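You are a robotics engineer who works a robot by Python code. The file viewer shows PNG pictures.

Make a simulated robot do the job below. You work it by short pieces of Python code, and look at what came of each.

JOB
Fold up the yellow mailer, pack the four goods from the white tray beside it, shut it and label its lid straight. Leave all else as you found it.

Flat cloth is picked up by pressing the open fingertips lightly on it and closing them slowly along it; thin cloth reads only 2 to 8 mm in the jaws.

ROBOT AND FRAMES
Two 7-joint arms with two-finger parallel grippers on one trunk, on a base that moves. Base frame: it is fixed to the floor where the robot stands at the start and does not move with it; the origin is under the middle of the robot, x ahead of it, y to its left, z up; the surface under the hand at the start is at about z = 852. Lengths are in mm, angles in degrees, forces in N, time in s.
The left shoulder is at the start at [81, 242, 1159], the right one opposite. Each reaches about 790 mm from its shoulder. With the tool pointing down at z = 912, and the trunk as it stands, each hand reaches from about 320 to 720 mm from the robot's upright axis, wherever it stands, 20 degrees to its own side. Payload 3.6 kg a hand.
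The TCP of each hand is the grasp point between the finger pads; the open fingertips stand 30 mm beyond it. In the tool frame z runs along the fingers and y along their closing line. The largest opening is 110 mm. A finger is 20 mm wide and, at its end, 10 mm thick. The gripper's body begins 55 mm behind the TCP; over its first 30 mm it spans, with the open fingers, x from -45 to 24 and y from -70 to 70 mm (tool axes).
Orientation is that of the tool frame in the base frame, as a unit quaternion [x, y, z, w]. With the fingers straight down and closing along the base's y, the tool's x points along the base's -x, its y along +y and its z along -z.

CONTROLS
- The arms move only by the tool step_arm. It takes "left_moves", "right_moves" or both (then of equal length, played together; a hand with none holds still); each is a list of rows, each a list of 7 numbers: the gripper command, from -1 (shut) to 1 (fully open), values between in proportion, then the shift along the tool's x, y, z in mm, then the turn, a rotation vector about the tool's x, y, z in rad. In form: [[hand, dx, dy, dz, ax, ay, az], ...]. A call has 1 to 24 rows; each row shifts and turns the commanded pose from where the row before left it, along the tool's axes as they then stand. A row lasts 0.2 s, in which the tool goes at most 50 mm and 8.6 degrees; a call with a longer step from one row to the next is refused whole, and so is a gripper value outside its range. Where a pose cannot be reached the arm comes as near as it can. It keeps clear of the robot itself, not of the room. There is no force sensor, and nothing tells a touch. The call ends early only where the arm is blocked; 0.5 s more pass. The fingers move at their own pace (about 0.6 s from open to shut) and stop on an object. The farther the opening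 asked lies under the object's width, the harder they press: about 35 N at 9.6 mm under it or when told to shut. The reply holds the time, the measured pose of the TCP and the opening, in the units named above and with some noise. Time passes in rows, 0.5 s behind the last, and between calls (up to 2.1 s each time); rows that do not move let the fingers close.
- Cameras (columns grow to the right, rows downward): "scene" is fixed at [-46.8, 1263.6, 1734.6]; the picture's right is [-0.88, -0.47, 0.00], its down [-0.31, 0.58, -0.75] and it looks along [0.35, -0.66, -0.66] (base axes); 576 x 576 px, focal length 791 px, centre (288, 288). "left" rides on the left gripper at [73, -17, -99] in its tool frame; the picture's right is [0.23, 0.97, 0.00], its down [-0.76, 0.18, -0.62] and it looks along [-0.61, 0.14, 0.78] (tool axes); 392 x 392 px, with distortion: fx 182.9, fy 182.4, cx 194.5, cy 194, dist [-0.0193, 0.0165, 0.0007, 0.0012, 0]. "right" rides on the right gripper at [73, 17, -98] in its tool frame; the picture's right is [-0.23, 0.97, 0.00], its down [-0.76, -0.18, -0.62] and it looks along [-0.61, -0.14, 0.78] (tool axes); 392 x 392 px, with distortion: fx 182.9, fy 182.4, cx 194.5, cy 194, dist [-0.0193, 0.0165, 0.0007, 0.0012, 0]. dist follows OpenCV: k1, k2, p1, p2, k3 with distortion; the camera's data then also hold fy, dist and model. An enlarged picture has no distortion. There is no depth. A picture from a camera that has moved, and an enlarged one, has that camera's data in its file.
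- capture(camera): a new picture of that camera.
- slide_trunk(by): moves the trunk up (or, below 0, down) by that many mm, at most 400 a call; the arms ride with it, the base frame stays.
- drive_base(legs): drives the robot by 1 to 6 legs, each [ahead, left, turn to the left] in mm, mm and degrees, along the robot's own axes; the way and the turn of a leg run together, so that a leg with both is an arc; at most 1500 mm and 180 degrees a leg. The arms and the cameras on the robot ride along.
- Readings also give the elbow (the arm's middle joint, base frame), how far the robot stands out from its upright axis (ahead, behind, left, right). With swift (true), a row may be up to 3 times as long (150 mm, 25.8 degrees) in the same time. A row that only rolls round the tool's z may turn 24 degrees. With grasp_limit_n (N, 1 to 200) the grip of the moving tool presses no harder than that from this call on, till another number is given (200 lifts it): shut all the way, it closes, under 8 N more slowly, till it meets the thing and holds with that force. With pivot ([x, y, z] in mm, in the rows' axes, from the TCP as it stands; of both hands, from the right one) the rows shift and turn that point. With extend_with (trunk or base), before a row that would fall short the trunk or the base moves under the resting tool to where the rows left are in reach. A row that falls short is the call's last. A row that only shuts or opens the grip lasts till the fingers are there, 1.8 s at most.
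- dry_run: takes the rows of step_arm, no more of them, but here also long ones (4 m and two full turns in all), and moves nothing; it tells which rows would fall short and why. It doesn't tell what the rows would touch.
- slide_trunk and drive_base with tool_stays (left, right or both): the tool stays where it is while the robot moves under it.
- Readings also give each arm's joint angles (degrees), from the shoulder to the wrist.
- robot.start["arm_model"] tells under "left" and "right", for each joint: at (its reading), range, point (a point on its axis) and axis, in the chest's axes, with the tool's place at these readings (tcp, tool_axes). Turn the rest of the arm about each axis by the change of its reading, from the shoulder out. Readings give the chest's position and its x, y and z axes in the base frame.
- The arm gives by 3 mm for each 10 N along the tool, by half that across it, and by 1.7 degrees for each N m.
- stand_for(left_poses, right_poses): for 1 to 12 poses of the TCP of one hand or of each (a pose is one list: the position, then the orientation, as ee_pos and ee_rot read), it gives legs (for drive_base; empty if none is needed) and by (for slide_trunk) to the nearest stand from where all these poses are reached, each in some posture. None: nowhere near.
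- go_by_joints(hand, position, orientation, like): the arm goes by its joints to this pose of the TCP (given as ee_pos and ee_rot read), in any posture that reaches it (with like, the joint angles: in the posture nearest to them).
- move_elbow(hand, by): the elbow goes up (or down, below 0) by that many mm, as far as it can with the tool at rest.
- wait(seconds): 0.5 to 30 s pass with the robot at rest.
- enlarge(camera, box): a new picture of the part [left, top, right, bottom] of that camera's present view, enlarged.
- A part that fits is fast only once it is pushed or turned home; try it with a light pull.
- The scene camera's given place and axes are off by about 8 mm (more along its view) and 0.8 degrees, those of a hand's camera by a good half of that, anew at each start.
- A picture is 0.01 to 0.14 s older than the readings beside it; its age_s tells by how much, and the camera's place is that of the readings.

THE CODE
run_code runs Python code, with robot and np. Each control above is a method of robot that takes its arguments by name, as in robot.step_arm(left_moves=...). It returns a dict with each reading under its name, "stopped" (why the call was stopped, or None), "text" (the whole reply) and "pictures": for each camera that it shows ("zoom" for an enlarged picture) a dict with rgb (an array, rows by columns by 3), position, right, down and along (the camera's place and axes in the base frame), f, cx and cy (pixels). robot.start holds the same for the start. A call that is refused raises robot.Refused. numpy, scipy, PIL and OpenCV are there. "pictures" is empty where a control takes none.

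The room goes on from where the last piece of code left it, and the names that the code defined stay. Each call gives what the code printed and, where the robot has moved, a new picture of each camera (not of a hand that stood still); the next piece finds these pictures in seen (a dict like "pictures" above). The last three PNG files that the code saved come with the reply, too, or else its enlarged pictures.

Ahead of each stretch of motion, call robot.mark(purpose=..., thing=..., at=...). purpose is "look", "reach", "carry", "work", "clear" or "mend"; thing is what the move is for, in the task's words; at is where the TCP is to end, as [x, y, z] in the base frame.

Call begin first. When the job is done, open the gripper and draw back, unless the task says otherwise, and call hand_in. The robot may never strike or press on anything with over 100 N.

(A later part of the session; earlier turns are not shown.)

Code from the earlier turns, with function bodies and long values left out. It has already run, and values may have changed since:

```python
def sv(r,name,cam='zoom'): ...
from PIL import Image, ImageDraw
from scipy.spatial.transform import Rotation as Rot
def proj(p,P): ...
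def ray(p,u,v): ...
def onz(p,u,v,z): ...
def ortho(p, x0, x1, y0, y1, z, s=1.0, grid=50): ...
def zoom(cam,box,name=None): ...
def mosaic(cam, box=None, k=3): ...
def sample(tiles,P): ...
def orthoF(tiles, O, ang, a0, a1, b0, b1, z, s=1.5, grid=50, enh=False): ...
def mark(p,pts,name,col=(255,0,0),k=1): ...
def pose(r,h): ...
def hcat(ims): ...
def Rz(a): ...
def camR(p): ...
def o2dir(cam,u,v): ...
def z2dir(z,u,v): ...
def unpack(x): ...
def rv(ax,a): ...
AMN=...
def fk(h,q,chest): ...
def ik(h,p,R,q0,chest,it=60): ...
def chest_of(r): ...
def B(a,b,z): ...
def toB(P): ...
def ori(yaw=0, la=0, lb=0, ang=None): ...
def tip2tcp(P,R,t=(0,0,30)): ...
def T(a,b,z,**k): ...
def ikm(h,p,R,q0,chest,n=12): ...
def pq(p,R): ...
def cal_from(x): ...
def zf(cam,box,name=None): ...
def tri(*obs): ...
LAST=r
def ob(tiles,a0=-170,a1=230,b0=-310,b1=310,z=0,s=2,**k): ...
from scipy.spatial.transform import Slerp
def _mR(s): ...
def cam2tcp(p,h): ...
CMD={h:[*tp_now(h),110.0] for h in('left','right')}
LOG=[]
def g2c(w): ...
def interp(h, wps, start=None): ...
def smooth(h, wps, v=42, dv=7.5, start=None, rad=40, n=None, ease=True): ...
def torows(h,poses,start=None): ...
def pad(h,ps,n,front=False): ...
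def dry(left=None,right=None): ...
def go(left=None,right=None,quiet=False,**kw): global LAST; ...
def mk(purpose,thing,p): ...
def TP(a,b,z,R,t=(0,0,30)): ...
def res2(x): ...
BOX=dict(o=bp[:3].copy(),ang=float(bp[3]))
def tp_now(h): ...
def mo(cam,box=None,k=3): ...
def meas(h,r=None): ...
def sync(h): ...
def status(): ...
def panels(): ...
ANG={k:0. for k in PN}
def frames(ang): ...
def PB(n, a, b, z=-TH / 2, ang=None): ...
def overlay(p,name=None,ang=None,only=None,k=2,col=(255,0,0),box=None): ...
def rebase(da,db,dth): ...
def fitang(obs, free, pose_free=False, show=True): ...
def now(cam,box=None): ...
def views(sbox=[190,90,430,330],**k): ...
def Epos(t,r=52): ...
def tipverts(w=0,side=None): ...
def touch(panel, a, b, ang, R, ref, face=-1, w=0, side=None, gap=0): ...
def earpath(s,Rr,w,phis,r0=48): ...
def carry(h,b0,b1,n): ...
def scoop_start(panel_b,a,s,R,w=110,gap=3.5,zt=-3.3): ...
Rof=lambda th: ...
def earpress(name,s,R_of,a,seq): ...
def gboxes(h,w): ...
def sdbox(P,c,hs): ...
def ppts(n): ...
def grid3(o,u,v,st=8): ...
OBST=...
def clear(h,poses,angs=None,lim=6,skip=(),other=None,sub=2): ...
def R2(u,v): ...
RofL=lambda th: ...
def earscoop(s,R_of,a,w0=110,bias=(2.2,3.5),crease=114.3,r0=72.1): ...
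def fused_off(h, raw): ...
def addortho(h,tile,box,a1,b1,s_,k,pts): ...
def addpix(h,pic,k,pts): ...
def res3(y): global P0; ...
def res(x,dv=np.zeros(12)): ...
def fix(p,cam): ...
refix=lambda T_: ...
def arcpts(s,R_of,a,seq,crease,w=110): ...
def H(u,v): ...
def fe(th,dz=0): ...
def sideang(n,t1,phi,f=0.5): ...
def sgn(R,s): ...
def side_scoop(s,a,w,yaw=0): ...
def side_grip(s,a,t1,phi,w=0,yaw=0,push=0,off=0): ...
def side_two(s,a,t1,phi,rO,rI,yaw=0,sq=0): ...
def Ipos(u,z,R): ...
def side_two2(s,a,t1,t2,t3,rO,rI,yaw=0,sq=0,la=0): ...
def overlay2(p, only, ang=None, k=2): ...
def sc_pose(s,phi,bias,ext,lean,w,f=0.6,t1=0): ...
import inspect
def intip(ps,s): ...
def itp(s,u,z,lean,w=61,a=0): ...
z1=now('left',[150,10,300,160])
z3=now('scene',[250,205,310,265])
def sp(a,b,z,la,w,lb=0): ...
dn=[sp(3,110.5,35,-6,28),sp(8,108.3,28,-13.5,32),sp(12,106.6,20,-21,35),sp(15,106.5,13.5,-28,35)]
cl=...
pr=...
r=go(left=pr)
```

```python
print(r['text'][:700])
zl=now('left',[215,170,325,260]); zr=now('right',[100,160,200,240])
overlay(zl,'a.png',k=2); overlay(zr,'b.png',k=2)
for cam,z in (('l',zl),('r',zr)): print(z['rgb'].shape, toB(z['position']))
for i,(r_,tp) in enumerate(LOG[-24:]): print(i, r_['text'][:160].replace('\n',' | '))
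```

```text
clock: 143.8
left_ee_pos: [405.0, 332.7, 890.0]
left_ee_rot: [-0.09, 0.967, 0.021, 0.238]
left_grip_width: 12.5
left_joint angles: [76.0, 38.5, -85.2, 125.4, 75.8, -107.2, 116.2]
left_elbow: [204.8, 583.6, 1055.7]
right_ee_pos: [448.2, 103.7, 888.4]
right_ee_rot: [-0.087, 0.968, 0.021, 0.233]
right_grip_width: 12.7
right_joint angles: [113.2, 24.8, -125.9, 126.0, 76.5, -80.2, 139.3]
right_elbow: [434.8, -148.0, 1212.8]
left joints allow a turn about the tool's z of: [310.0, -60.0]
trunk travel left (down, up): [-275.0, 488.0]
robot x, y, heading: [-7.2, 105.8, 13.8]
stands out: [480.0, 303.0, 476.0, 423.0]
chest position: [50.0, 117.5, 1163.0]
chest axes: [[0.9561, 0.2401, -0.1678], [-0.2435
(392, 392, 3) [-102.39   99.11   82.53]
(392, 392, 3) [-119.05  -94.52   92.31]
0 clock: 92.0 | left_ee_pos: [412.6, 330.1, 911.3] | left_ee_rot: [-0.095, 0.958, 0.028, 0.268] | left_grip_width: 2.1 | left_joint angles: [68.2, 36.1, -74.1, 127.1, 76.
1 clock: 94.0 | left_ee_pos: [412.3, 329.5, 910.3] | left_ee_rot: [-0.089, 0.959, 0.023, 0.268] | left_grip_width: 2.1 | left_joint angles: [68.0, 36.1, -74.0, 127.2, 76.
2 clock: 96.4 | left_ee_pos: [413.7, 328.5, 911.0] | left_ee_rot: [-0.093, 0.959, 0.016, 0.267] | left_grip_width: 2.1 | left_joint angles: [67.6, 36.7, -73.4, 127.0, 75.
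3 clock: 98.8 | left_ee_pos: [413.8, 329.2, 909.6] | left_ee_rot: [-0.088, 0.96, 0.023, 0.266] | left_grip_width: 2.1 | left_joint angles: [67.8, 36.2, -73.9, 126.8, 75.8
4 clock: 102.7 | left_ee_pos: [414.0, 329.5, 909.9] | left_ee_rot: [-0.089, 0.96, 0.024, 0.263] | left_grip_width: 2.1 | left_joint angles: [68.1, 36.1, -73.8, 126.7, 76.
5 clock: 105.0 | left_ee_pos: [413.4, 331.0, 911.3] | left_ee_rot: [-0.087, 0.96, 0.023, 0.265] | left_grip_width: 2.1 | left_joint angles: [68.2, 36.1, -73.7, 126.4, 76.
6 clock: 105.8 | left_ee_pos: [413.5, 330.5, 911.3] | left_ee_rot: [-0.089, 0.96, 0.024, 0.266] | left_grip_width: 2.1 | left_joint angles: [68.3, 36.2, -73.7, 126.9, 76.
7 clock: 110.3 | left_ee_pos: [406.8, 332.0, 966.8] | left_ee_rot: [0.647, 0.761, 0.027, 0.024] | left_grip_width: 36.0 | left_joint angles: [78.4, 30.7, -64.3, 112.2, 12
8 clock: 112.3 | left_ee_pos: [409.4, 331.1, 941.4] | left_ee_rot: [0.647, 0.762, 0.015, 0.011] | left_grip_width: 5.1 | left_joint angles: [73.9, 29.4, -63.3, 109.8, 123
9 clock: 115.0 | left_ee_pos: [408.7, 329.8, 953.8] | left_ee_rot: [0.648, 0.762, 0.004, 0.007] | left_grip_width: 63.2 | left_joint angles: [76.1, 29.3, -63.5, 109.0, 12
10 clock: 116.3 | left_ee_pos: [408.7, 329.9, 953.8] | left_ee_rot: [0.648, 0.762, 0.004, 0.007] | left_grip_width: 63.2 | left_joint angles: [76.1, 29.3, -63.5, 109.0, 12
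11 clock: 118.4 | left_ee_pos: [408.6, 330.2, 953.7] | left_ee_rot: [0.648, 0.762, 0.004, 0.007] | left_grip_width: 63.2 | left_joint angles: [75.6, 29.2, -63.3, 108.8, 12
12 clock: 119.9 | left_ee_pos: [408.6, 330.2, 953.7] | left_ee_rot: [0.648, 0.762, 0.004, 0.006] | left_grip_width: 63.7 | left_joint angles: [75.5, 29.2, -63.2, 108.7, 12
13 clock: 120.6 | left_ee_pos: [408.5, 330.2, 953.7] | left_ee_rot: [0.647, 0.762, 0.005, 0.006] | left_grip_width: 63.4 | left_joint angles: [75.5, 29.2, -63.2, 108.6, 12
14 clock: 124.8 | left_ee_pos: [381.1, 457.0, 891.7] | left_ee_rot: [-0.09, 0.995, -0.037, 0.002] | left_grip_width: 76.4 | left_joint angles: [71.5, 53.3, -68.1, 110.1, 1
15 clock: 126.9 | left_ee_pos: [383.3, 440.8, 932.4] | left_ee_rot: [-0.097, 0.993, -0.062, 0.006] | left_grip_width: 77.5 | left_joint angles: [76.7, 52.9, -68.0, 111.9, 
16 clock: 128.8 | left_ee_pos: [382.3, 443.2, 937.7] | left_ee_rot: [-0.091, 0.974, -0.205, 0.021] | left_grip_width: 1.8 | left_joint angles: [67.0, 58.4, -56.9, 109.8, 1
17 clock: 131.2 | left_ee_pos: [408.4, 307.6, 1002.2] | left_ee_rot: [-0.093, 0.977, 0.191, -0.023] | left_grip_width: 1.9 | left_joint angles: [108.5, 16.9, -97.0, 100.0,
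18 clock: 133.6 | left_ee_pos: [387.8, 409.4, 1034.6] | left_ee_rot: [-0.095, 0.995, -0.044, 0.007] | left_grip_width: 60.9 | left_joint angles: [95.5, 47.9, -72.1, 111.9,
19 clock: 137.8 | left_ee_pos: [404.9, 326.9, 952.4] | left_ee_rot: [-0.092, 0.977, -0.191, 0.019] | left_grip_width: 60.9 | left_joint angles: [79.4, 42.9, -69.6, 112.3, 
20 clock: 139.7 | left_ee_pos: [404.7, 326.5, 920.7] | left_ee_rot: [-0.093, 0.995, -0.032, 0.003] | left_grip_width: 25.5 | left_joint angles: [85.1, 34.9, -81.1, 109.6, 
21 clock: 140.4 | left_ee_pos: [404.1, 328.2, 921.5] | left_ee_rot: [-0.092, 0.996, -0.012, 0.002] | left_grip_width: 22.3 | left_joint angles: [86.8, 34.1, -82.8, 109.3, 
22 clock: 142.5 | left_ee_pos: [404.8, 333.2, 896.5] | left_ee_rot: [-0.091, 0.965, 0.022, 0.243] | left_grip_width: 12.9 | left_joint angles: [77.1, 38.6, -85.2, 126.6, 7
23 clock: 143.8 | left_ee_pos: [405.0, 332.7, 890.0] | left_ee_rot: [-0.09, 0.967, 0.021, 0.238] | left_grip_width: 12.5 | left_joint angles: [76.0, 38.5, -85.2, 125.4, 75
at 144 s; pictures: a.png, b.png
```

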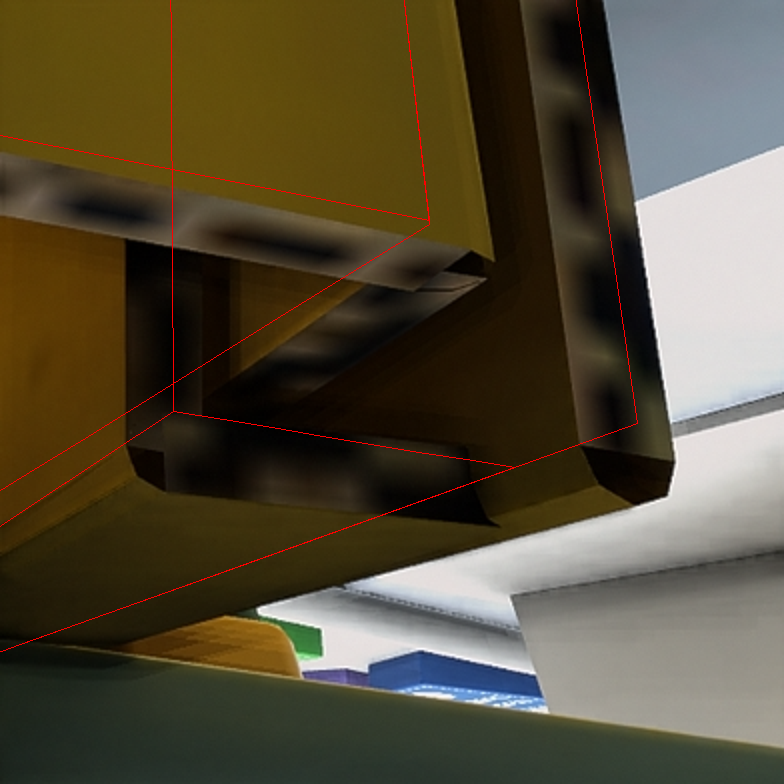

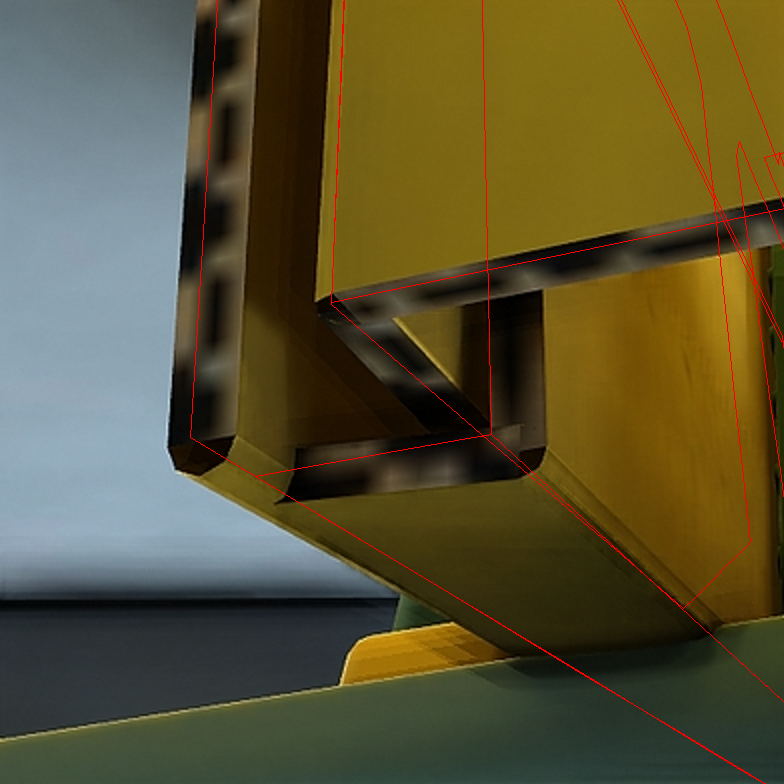

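```python
z=now('scene',[0,215,96,311]); Image.fromarray(z['rgb']).resize((960,960),Image.BICUBIC).save('a.png'); zS=z
zl=now('left',[240,225,305,290]); Image.fromarray(zl['rgb']).resize((960,960),Image.BICUBIC).save('b.png')
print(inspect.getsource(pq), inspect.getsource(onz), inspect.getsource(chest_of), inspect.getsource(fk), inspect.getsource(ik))
for P in [(870,560,885),(760,600,885),(700,620,885),(860,760,885)]:
  for yaw,la in((20,0),(20,-30),(45,-30)):
    R=Rz(yaw)@ori(la=la,ang=0)
    try:
        rr=robot.stand_for(left_poses=[list(P)+list(Rot.from_matrix(R).as_quat())]); print(P,yaw,la,rr['text'][:200].replace('\n',' '))
    except Exception as e: print(e)
```

```text
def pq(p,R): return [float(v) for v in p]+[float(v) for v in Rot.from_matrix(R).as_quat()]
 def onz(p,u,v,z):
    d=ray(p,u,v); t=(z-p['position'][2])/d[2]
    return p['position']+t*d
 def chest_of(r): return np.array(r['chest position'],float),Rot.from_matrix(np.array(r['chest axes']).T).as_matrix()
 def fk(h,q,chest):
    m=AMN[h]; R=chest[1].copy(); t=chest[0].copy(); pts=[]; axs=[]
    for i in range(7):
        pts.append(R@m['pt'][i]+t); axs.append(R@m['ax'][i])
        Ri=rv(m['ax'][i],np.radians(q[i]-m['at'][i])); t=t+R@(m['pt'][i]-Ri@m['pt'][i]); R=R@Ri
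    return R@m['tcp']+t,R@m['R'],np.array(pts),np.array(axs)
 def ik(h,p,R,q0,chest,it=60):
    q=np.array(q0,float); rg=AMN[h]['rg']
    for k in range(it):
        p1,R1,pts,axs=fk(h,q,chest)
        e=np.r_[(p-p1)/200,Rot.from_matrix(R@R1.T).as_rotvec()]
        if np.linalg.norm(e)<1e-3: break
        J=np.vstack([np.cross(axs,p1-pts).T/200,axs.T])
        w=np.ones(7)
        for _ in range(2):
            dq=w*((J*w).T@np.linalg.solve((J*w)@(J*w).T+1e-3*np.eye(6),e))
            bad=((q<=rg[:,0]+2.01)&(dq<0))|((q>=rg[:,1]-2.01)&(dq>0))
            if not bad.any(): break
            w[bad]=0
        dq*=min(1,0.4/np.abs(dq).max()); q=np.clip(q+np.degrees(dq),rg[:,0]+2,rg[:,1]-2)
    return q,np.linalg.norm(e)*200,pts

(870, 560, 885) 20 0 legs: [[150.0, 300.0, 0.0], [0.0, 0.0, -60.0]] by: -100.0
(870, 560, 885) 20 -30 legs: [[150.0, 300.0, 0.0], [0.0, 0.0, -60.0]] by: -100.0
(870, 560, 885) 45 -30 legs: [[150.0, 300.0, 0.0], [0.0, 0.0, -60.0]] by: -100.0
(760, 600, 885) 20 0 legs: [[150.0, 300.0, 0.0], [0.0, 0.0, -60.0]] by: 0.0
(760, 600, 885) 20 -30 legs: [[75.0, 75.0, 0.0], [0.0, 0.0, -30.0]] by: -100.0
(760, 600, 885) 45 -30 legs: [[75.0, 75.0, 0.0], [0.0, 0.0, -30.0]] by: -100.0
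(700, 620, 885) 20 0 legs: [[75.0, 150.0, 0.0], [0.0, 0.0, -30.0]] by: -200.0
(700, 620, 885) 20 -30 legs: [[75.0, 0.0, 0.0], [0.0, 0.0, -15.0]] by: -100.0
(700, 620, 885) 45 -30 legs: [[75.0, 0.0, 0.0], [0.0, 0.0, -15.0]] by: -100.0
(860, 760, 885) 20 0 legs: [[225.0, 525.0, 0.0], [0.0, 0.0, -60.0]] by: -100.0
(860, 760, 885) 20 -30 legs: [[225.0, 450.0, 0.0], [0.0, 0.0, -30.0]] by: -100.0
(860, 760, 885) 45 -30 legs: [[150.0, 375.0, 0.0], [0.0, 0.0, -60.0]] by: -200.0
at 144 s; pictures: scene, a.png, b.png
```

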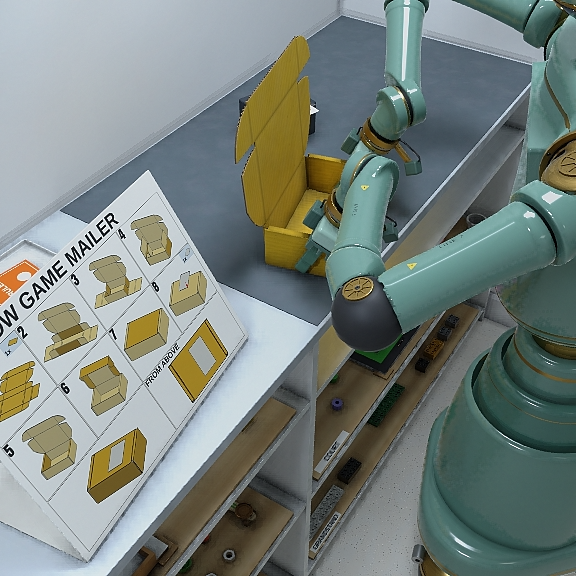

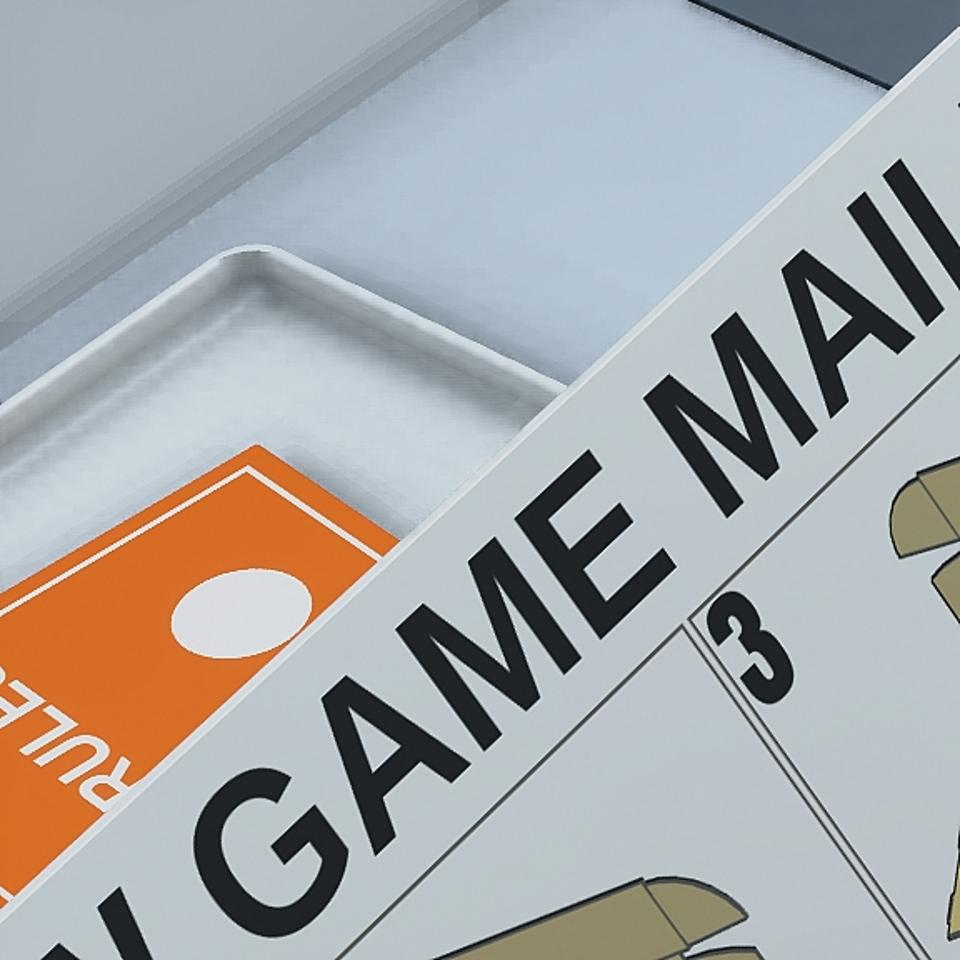

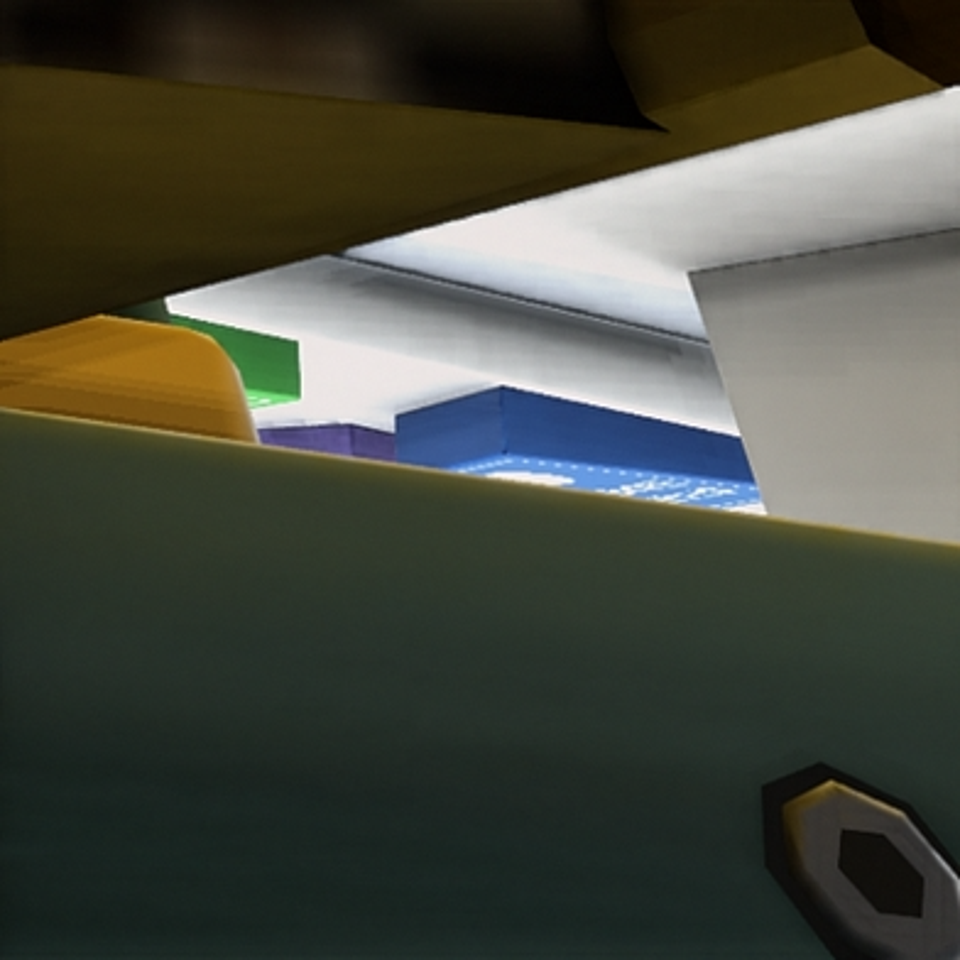

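```python
ks=zS['rgb'].shape[0]/960; kl=zl['rgb'].shape[0]/960
for nm,u,v,zs in [('tray rim corner',250,247,(865,872)),('rim right',565,386,(865,872)),('rim far',0,405,(865,872)),('orange corner',257,446,(862,870,880)),('orange right edge',400,540,(862,870,880)),('orange far edge',0,588,(862,870,880))]:
    print(nm,[onz(zS,u*ks,v*ks,z_).round(0) for z_ in zs])
for nm,u,v,zs in [('blue bot corner',502,387,(854,)),('blue bot L',397,414,(854,)),('blue bot R',742,436,(854,)),('green bot',298,341,(854,)),('green bot2',172,316,(854,)),('purple bot',350,424,(854,)),('board back foot',688,273,(851,)),('board side foot',958,228,(851,)),('tray base',345,255,(851,)),('tray base2',708,343,(851,))]:
    print(nm,[onz(zl,u*kl,v*kl,z_).round(0) for z_ in zs])
print(OBST.keys(), [ (k,v.min(0).round(),v.max(0).round()) for k,v in OBST.items()])
print(robot.start['text'][:1500])
```

```text
tray rim corner [array([869., 514., 865.]), array([861., 520., 872.])]
rim right [array([796., 516., 865.]), array([789., 522., 872.])]
rim far [array([875., 567., 865.]), array([868., 573., 872.])]
orange corner [array([833., 552., 862.]), array([825., 558., 870.]), array([815., 566., 880.])]
orange right edge [array([795., 559., 862.]), array([788., 565., 870.]), array([778., 573., 880.])]
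orange far edge [array([845., 600., 862.]), array([836., 606., 870.]), array([826., 614., 880.])]
blue bot corner [array([680., 661., 854.])]
blue bot L [array([719., 673., 854.])]
blue bot R [array([681., 717., 854.])]
green bot [array([676., 614., 854.])]
green bot2 [array([676., 588., 854.])]
purple bot [array([737., 678., 854.])]
board back foot [array([599., 617., 851.])]
board side foot [array([553., 614., 851.])]
tray base [array([628., 582., 851.])]
tray base2 [array([634., 659., 851.])]
dict_keys(['label', 'disp', 'disp2', 'board', 'boardb']) [('label', array([580., -82., 926.]), array([715.,  31., 926.])), ('disp', array([602., -71., 852.]), array([646.,  38., 924.])), ('disp2', array([646.,  -0., 852.]), array([744.,  38., 924.])), ('board', array([393., 518., 851.]), array([ 561.,  939., 1114.])), ('boardb', array([535., 526., 851.]), array([ 704.,  940., 1114.]))]
clock: 0.0
left_ee_pos: [343.8, 441.6, 1040.2]
left_ee_rot: [0.0, 1.0, 0.0, -0.001]
left_grip_width: 109.9
left_joint angles: [21.7, 121.6, -18.6, 123.2, 138.4, -83.1, 44.2]
left_elbow: [78.2, 512.0, 1315.2]
right_ee_pos: [348.3, -3.7, 1092.1]
right_ee_rot: [0.0, 1.0, 0.001, 0.001]
right_grip_width: 110.0
right_joint angles: [132.6, 14.2, -97.4, 113.4, 148.4, -94.8, 122.8]
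right_elbow: [343.7, -289.4, 1321.9]
trunk travel left (down, up): [-275.0, 488.0]
robot x, y, heading: [0.4, -0.8, 0.1]
stands out: [422.0, 281.0, 587.0, 348.0]
chest position: [62.4, 0.4, 1161.9]
chest axes: [[0.9852, 0.0, -0.1712], [0.0, 1.0, -0.0002], [0.1712, 0.0002, 0.9852]]
at 144 s; pictures: none, as the robot has not moved
```

```python
def rel(s,b0):
    R=ori(la=-28); d=-R[:,2]@Rz(BOX['ang'])
    out=[sp(16,b0,3,-28,12.5 if s>0 else 13),sp(15,b0,9,-28,24)]
    for t,w,db in ((14,36,2),(36,44,4),(52,44,5)):
        out.append(sp(15+d[0]*t,b0-s*db,9+d[2]*t,-28,w))
    return out
pl,pr=rel(1,116.8),rel(-1,-117.3)
mk('clear','side walls of the mailer',pl[-1][0])
if dry(pl,pr): go(left=pl,right=pr)
V=views([220,120,420,320])
```

```text
dry 5 every row is in reach
left tip(box) [ -8.31 112.62  56.57] err(box) [1.09 0.85 1.65] rot [ 0.14 -0.01 -0.35] w 44.2 q [83.5, 38.2, -84.9, 133.5, 88.1, -116.7, 127.2] elbow [219.2, 582.1, 1086.2]
right tip(box) [ -10.95 -112.72   54.48] err(box) [-1.44 -0.39 -0.38] rot [ 0.02  0.2  -0.14] w 43.4 q [121.1, 24.5, -123.0, 134.1, 84.3, -84.4, 144.0] elbow [428.8, -147.9, 1248.9]
at 146 s; pictures: scene, right, left, a.png, b.png, c.png
```

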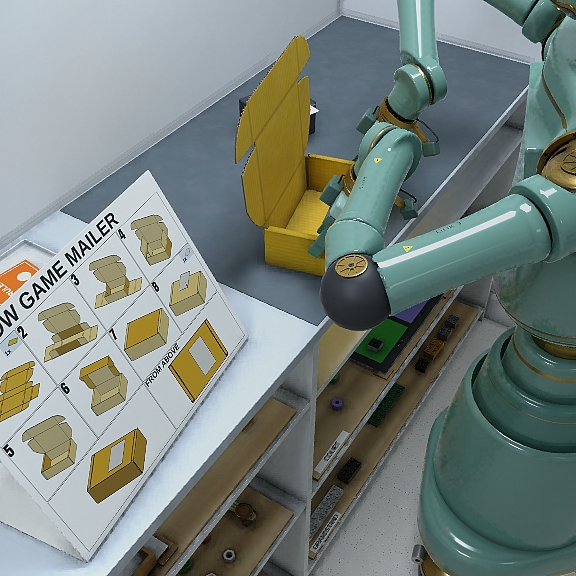

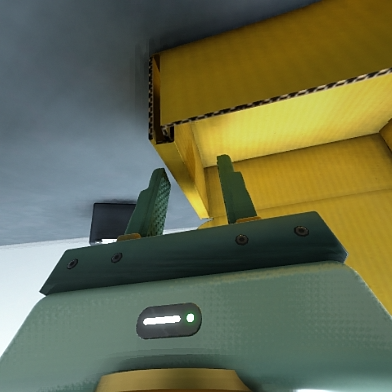

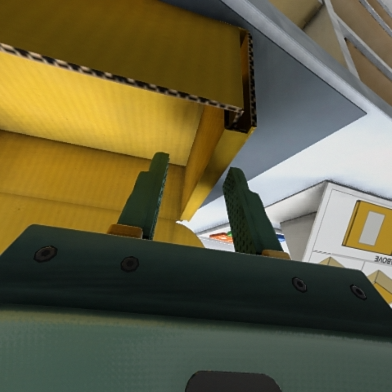

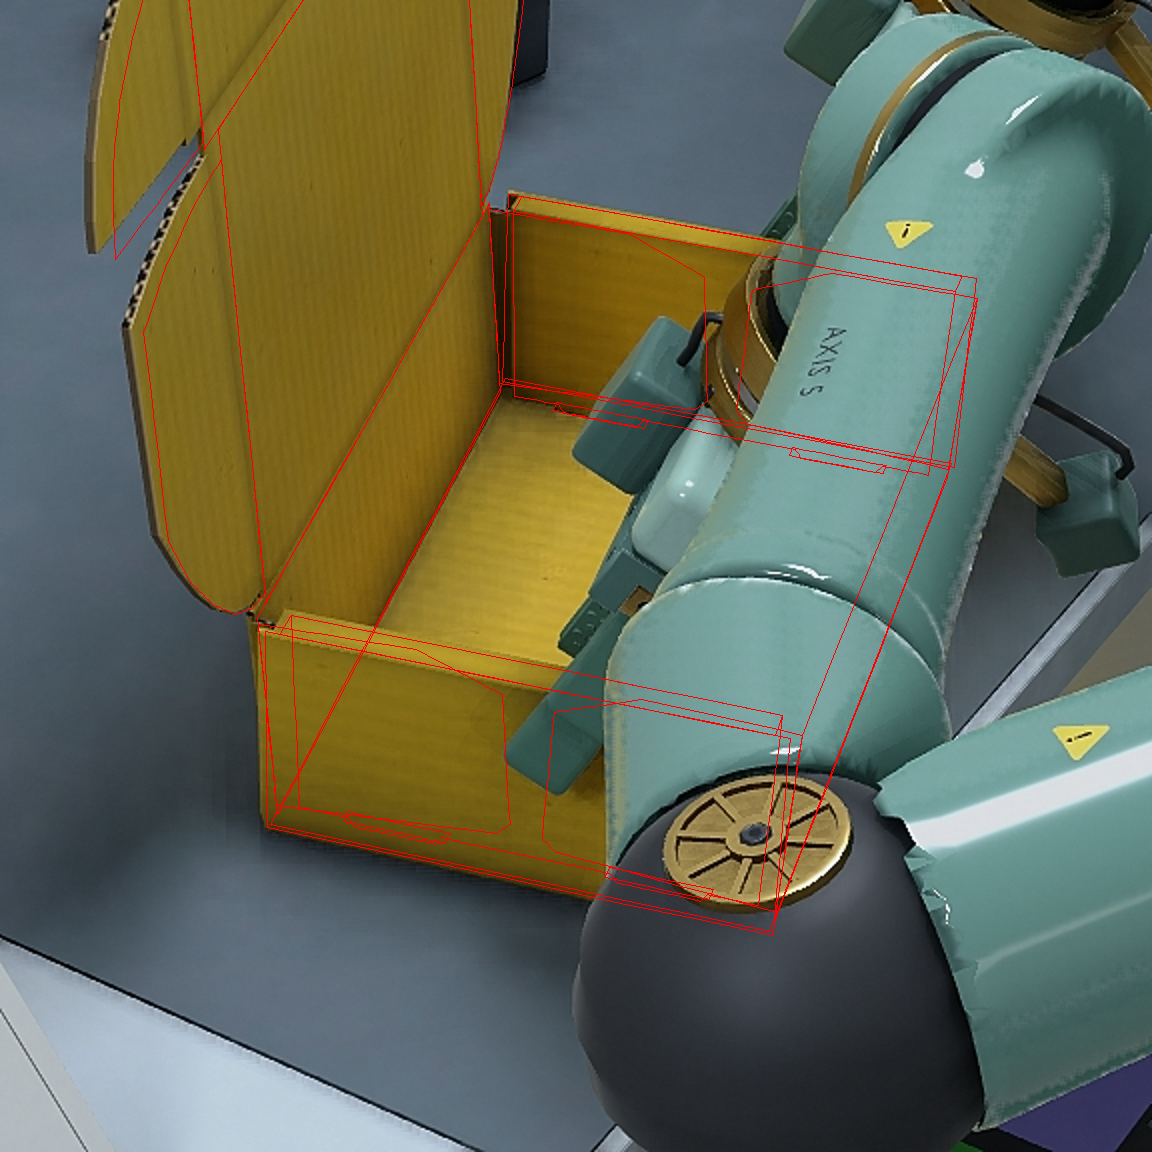

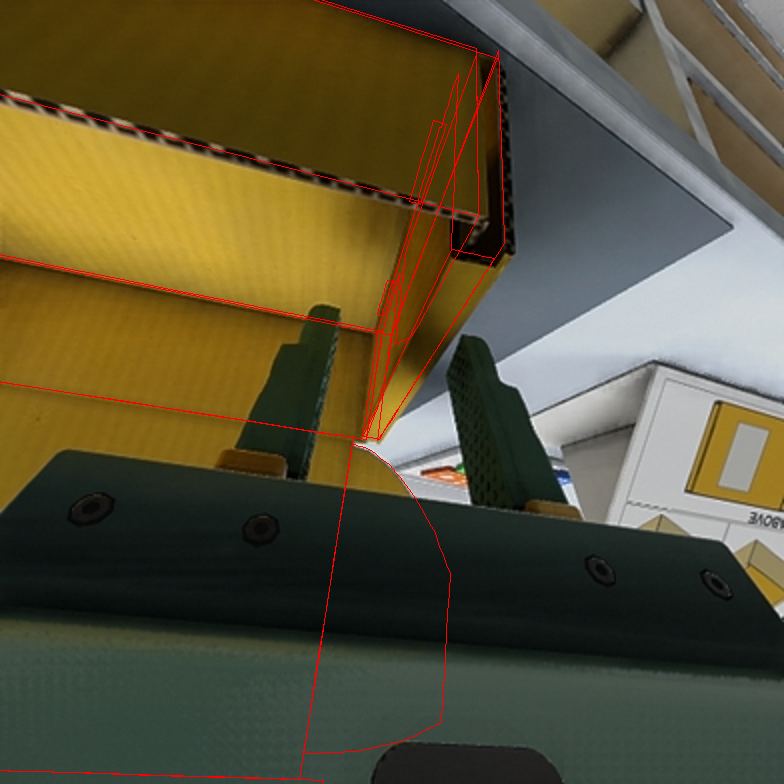

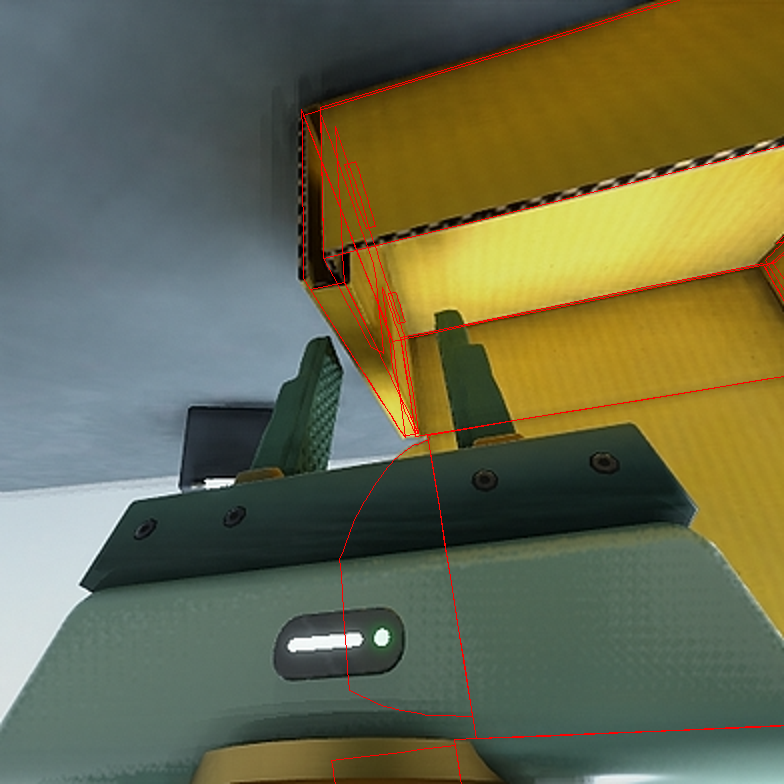

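```python
ch=chest_of(LAST); q=np.array(LAST['left_joint angles']); p,R,pts,axs=fk('left',q,ch)
print(pts.round(0)); print(axs.round(2)); print(p.round(0), 'tool coords of joints',((pts-p)@R).round(0)); print(AMN['left']['rg'])
print(np.linalg.norm(np.diff(pts,axis=0),axis=1).round(0), LAST['left_elbow'], LAST['stands out'])
z=now('scene',[376,376,576,576]); Image.fromarray(z['rgb']).resize((1000,1000),Image.BICUBIC).save('a.png'); zB=z
zl=now('left',[190,195,300,270]); Image.fromarray(zl['rgb']).resize((960,960),Image.BICUBIC).save('b.png'); zT0=zl
```

```text
[[  29.  292. 1159.]
 [  12.  358. 1159.]
 [  66.  431. 1138.]
 [ 216.  584. 1087.]
 [ 260.  498. 1089.]
 [ 294.  306. 1106.]
 [ 319.  311. 1058.]]
[[ 0.24 -0.97 -0.  ]
 [ 0.27  0.07  0.96]
 [-0.58 -0.78  0.22]
 [-0.2  -0.12 -0.97]
 [-0.17  0.98 -0.09]
 [-0.93  0.36  0.12]
 [-0.46 -0.09  0.88]]
[381. 323. 939.] tool coords of joints [[ 208.   35. -360.]
 [ 211.  103. -362.]
 [ 162.  165. -312.]
 [  31.  288. -184.]
 [   6.  195. -173.]
 [  -0.    0. -190.]
 [  -0.   -0. -135.]]
[[ -66.  170.]
 [ -23.  147.]
 [-147.  147.]
 [   2.  144.]
 [-164.  164.]
 [-164.  164.]
 [-172.  172.]]
[ 68.  94. 220.  97. 196.  55.] [219.2, 582.1, 1086.2] [456.0, 303.0, 475.0, 421.0]
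at 146 s; pictures: a.png, b.png
```

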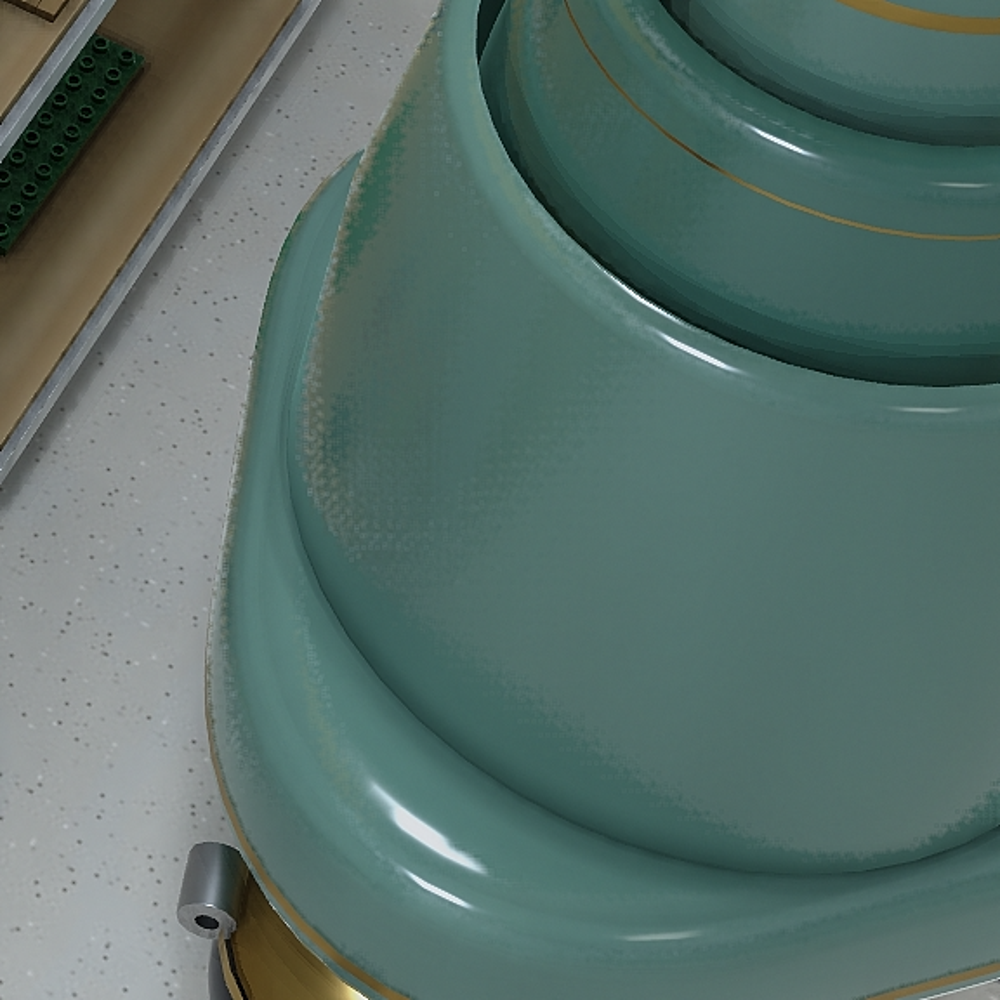

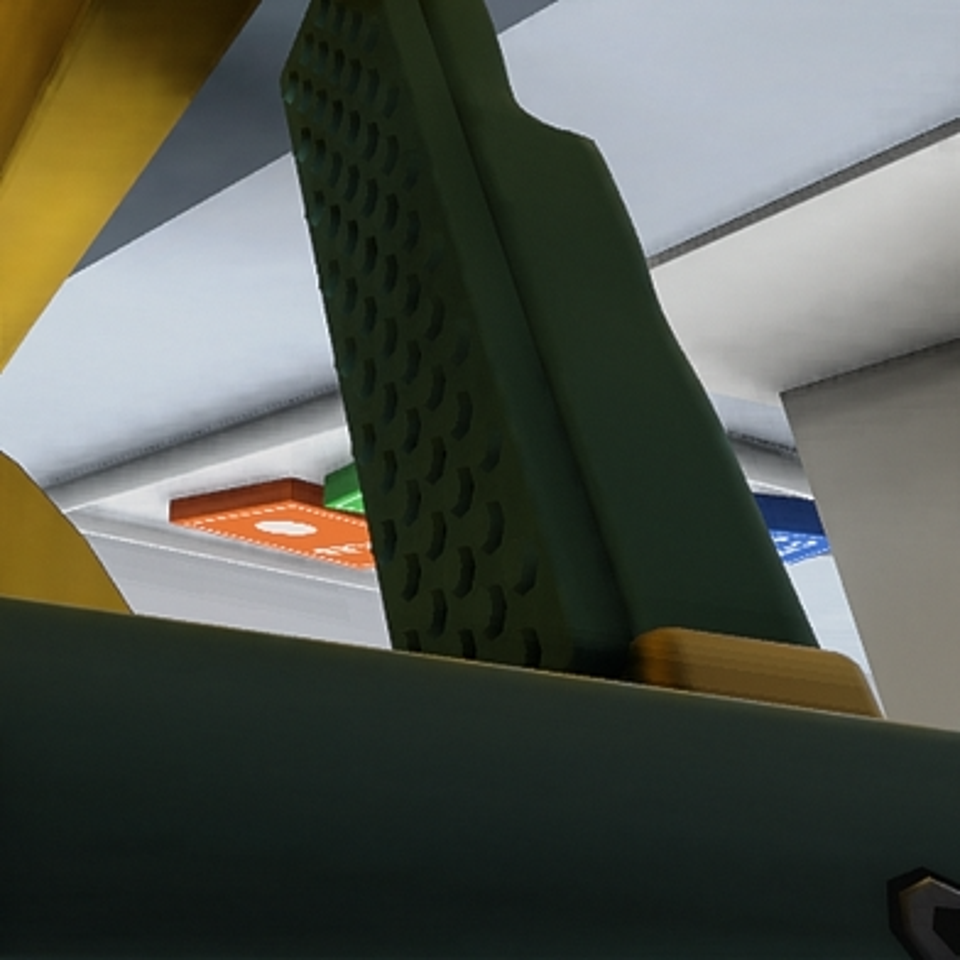

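```python
k=zB['rgb'].shape[0]/1000; bx,by,bh=LAST['robot x, y, heading']
def rel2(P): return (Rz(-bh)@(P-np.array([bx,by,0])))[:2].round(0)
for nm,u,v in [('hub',180,905),('rimA',205,690),('rimB',235,470),('rimC',262,320),('rimD',300,210),('rimE',358,152),('rimF',250,880),('rimG',400,998),('rimH',998,965)]:
    print(nm,[(z_,rel2(onz(zB,u*k,v*k,z_))) for z_ in (80,120,160,200,240)])
for nm,u,v in [('shelf',0,480),('shelf2',318,0)]:
    print(nm,[(z_,onz(zB,u*k,v*k,z_).round(0)[:2]) for z_ in (0,60,100,150)])
print([ (r_['stands out']) for r_,_ in LOG[::6]])
```

```text
hub [(80, array([188., 144.])), (120, array([189., 168.])), (160, array([190., 191.])), (200, array([191., 215.])), (240, array([192., 238.]))]
rimA [(80, array([192.,  31.])), (120, array([193.,  57.])), (160, array([194.,  83.])), (200, array([195., 110.])), (240, array([196., 136.]))]
rimB [(80, array([195., -97.])), (120, array([196., -68.])), (160, array([197., -38.])), (200, array([198.,  -9.])), (240, array([199.,  21.]))]
rimC [(80, array([ 194., -193.])), (120, array([ 195., -161.])), (160, array([ 196., -129.])), (200, array([197., -97.])), (240, array([198., -66.]))]
rimD [(80, array([ 184., -270.])), (120, array([ 185., -236.])), (160, array([ 187., -202.])), (200, array([ 188., -169.])), (240, array([ 189., -135.]))]
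rimE [(80, array([ 159., -317.])), (120, array([ 161., -283.])), (160, array([ 163., -248.])), (200, array([ 164., -213.])), (240, array([ 166., -178.]))]
rimF [(80, array([159., 123.])), (120, array([160., 147.])), (160, array([162., 172.])), (200, array([164., 196.])), (240, array([166., 220.]))]
rimG [(80, array([ 87., 163.])), (120, array([ 90., 186.])), (160, array([ 94., 209.])), (200, array([ 98., 232.])), (240, array([101., 256.]))]
rimH [(80, array([-171.,   77.])), (120, array([-161.,  102.])), (160, array([-151.,  127.])), (200, array([-141.,  152.])), (240, array([-131.,  177.]))]
shelf [(0, array([322.,  66.])), (60, array([309., 107.])), (100, array([301., 134.])), (150, array([290., 168.]))]
shelf2 [(0, array([ 296., -330.])), (60, array([ 284., -275.])), (100, array([ 276., -238.])), (150, array([ 266., -193.]))]
[[537.0, 303.0, 388.0, 372.0], [568.0, 303.0, 375.0, 484.0], [552.0, 303.0, 374.0, 409.0], [487.0, 303.0, 446.0, 369.0], [675.0, 303.0, 340.0, 369.0], [491.0, 303.0, 470.0, 552.0], [490.0, 303.0, 471.0, 419.0], [517.0, 303.0, 441.0, 422.0], [514.0, 303.0, 525.0, 422.0], [456.0, 303.0, 475.0, 421.0]]
at 146 s; pictures: none, as the robot has not moved
```

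```python
def swivel(pts):
    S_,E_,W_=pts[1],pts[3],pts[5]; u=(W_-S_)/np.linalg.norm(W_-S_); e=E_-S_; e-=u*(e@u); up=np.array([0,0,1.])-u*u[2]; up/=np.linalg.norm(up); lf=np.cross(up,u)
    return np.degrees(np.arctan2(e@lf,e@up))
for h in('left','right'):
  print(h)
  for (r0,t0),(r1,t1) in zip(LOG,LOG[1:]):
    q0=np.array(r0[h+'_joint angles']); q1=np.array(r1[h+'_joint angles'])
    if np.abs(q1-q0).max()<12: continue
    c0,c1=chest_of(r0),chest_of(r1)
    pa,Ra,pt0,_=fk(h,q0,c1); pb,Rb,pt1,_=fk(h,q1,c1); q=q0.copy(); sl=Slerp([0,1],Rot.from_matrix([Ra,Rb]))
    for t in np.linspace(0,1,13)[1:]: q,e,pt=ik(h,pa+(pb-pa)*t,sl([t]).as_matrix()[0],q,c1,20)
    print(r1['clock'],'sw0 %.0f sw1 %.0f pred %.0f'%(swivel(pt0),swivel(pt1),swivel(pt)),'elbow err %.0f'%np.linalg.norm(pt[3]-pt1[3]),q1.round(0),(q-q1).round(0))
```

```text
left
19.9 sw0 110 sw1 107 pred 107 elbow err 2 [  80.   17.  -78.   86.  109. -116.  110.] [-0. -0.  1.  0. -0. -1.  0.]
52.7 sw0 107 sw1 116 pred 110 elbow err 27 [  60.   42.  -60.  136.  129. -138.   41.] [ 6.  2. -7.  0. -4. 10. -5.]
56.2 sw0 116 sw1 128 pred 129 elbow err 4 [  56.   29.  -52.  126.  116. -134.   33.] [-1. -0.  1.  0.  1. -1.  1.]
58.1 sw0 128 sw1 124 pred 123 elbow err 2 [  51.   42.  -44.  134.  120. -134.   27.] [ 0.  0. -0.  0. -0.  1. -0.]
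61.8 sw0 124 sw1 114 pred 123 elbow err 27 [  76.   24.  -66.   80.  108. -118.   84.] [-5. -3.  9.  0. -2. -9.  2.]
69.0 sw0 114 sw1 125 pred 124 elbow err 2 [  69.   19.  -56.   78.  107. -105.   76.] [ 0.  0. -1.  0.  0.  1. -0.]
70.9 sw0 125 sw1 111 pred 112 elbow err 3 [  87.    9.  -71.   53.  123. -131.   84.] [-1. -0.  1.  0. -1. -1.  1.]
76.0 sw0 111 sw1 110 pred 108 elbow err 8 [  74.   34.  -71.  120.   91. -120.  112.] [ 2.  0. -2. -0. -0.  2. -0.]
77.1 sw0 110 sw1 110 pred 110 elbow err 1 [  69.   36.  -74.  127.   78. -118.  117.] [-0. -0.  0.  0.  0. -0. -0.]
110.3 sw0 110 sw1 113 pred 106 elbow err 30 [  78.   31.  -64.  112.  126. -139.   32.] [ 6.  2. -8. -0. -3. 11. -6.]
124.8 sw0 115 sw1 102 pred 106 elbow err 15 [  72.   53.  -68.  110.  113. -111.   85.] [-4. -1.  6.  0.  0. -4.  2.]
128.8 sw0 103 sw1 106 pred 105 elbow err 3 [  67.   58.  -57.  110.  124. -100.   73.] [ 1.  0. -1.  0.  0.  1. -0.]
131.2 sw0 106 sw1 81 pred 81 elbow err 0 [ 108.   17.  -97.  100.  144. -135.  129.] [-0.  0.  0.  0.  0. -0.  0.]
133.6 sw0 81 sw1 101 pred 101 elbow err 1 [  96.   48.  -72.  112.  139. -125.  105.] [-0. -0.  0.  0.  0. -0.  0.]
137.8 sw0 101 sw1 106 pred 111 elbow err 21 [ 79.  43. -70. 112. 118. -98.  92.] [-5. -2.  7.  0.  0. -6.  3.]
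139.7 sw0 106 sw1 100 pred 99 elbow err 3 [  85.   35.  -81.  110.  116. -111.  106.] [ 1.  0. -1.  0. -0.  1. -0.]
142.5 sw0 98 sw1 101 pred 101 elbow err 0 [  77.   39.  -85.  127.   77. -109.  118.] [ 0.  0. -0.  0. -0.  0.  0.]
145.9 sw0 101 sw1 99 pred 99 elbow err 0 [  84.   38.  -85.  134.   88. -117.  127.] [ 0.  0. -0.  0. -0.  0. -0.]
right
11.4 sw0 -93 sw1 -91 pred -91 elbow err 1 [ 93.  35. -95. 130.  89. -80.  31.] [ 0. -0. -0.  0. -0.  0.  0.]
19.9 sw0 -91 sw1 -91 pred -91 elbow err 1 [ 90.  36. -94. 120.  90. -76.  18.] [ 0.  0. -0.  0. -0.  0.  0.]
21.5 sw0 -91 sw1 -90 pred -90 elbow err 0 [ 94.  40. -95. 134.  89. -80.  31.] [ 0.  0. -0.  0. -0.  0. -0.]
27.2 sw0 -90 sw1 -85 pred -85 elbow err 1 [  99.   36. -100.  127.   99.  -90.   25.] [-0.  0.  0.  0.  0. -0.  0.]
30.3 sw0 -85 sw1 -84 pred -84 elbow err 1 [112.  53. -99. 119. 130. -95.  28.] [-0.  0.  0.  0.  0. -0.  0.]
34.5 sw0 -84 sw1 -83 pred -83 elbow err 0 [ 102.   31. -102.  131.   98.  -90.   34.] [-0.  0.  0.  0.  0. -0.  0.]
37.0 sw0 -83 sw1 -80 pred -80 elbow err 1 [ 105.   24. -104.  133.   98.  -93.   55.] [-0.  0.  0.  0.  0. -0.  0.]
42.1 sw0 -80 sw1 -74 pred -77 elbow err 11 [ 104.   31. -110.   90.  119.  -81.   85.] [-2.  1.  4.  0. -1. -3.  1.]
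46.9 sw0 -75 sw1 -84 pred -83 elbow err 2 [ 95.  30. -99.  87. 118. -66.  76.] [ 0. -0. -1.  0.  0.  1. -0.]
48.5 sw0 -84 sw1 -78 pred -79 elbow err 2 [ 107.   32. -104.   90.  126.  -81.   84.] [-0.  0.  1.  0. -0. -1.  0.]
52.7 sw0 -78 sw1 -69 pred -69 elbow err 1 [ 108.   16. -115.  105.  114.  -78.  114.] [-0.  0.  0.  0. -0. -0.  0.]
81.0 sw0 -69 sw1 -68 pred -68 elbow err 0 [ 117.   30. -116.  119.  110.  -81.  113.] [-0.  0.  0.  0. -0. -0.  0.]
89.9 sw0 -68 sw1 -74 pred -74 elbow err 2 [ 109.   54. -117.  115.  111.  -78.   84.] [ 1. -0. -1.  0.  0.  0. -0.]
94.0 sw0 -76 sw1 -81 pred -80 elbow err 2 [ 106.   64. -108.  118.  120.  -68.   71.] [ 1. -0. -1.  0.  0.  1. -0.]
96.4 sw0 -81 sw1 -51 pred -53 elbow err 4 [ 129.    7. -121.   97.  148. -103.  113.] [-1.  0.  1.  0. -0. -1.  1.]
98.8 sw0 -51 sw1 -74 pred -74 elbow err 1 [ 128.   47. -112.  116.  135.  -91.   95.] [-0.  0.  0.  0. -0. -0.  0.]
102.7 sw0 -74 sw1 -64 pred -78 elbow err 60 [ 124.   39. -125.  118.  118.  -50.   86.] [-14.   5.  17.   0.  -4. -15.   8.]
105.0 sw0 -64 sw1 -56 pred -52 elbow err 19 [ 124.   24. -127.  112.  121.  -66.  100.] [ 3. -2. -4.  0.  2.  5. -3.]
118.4 sw0 -56 sw1 -63 pred -50 elbow err 55 [ 114.   25. -126.  127.   76.  -81.  140.] [  9.  -7. -10.   0.  -3.  12.   4.]
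at 146 s; pictures: none, as the robot has not moved
```

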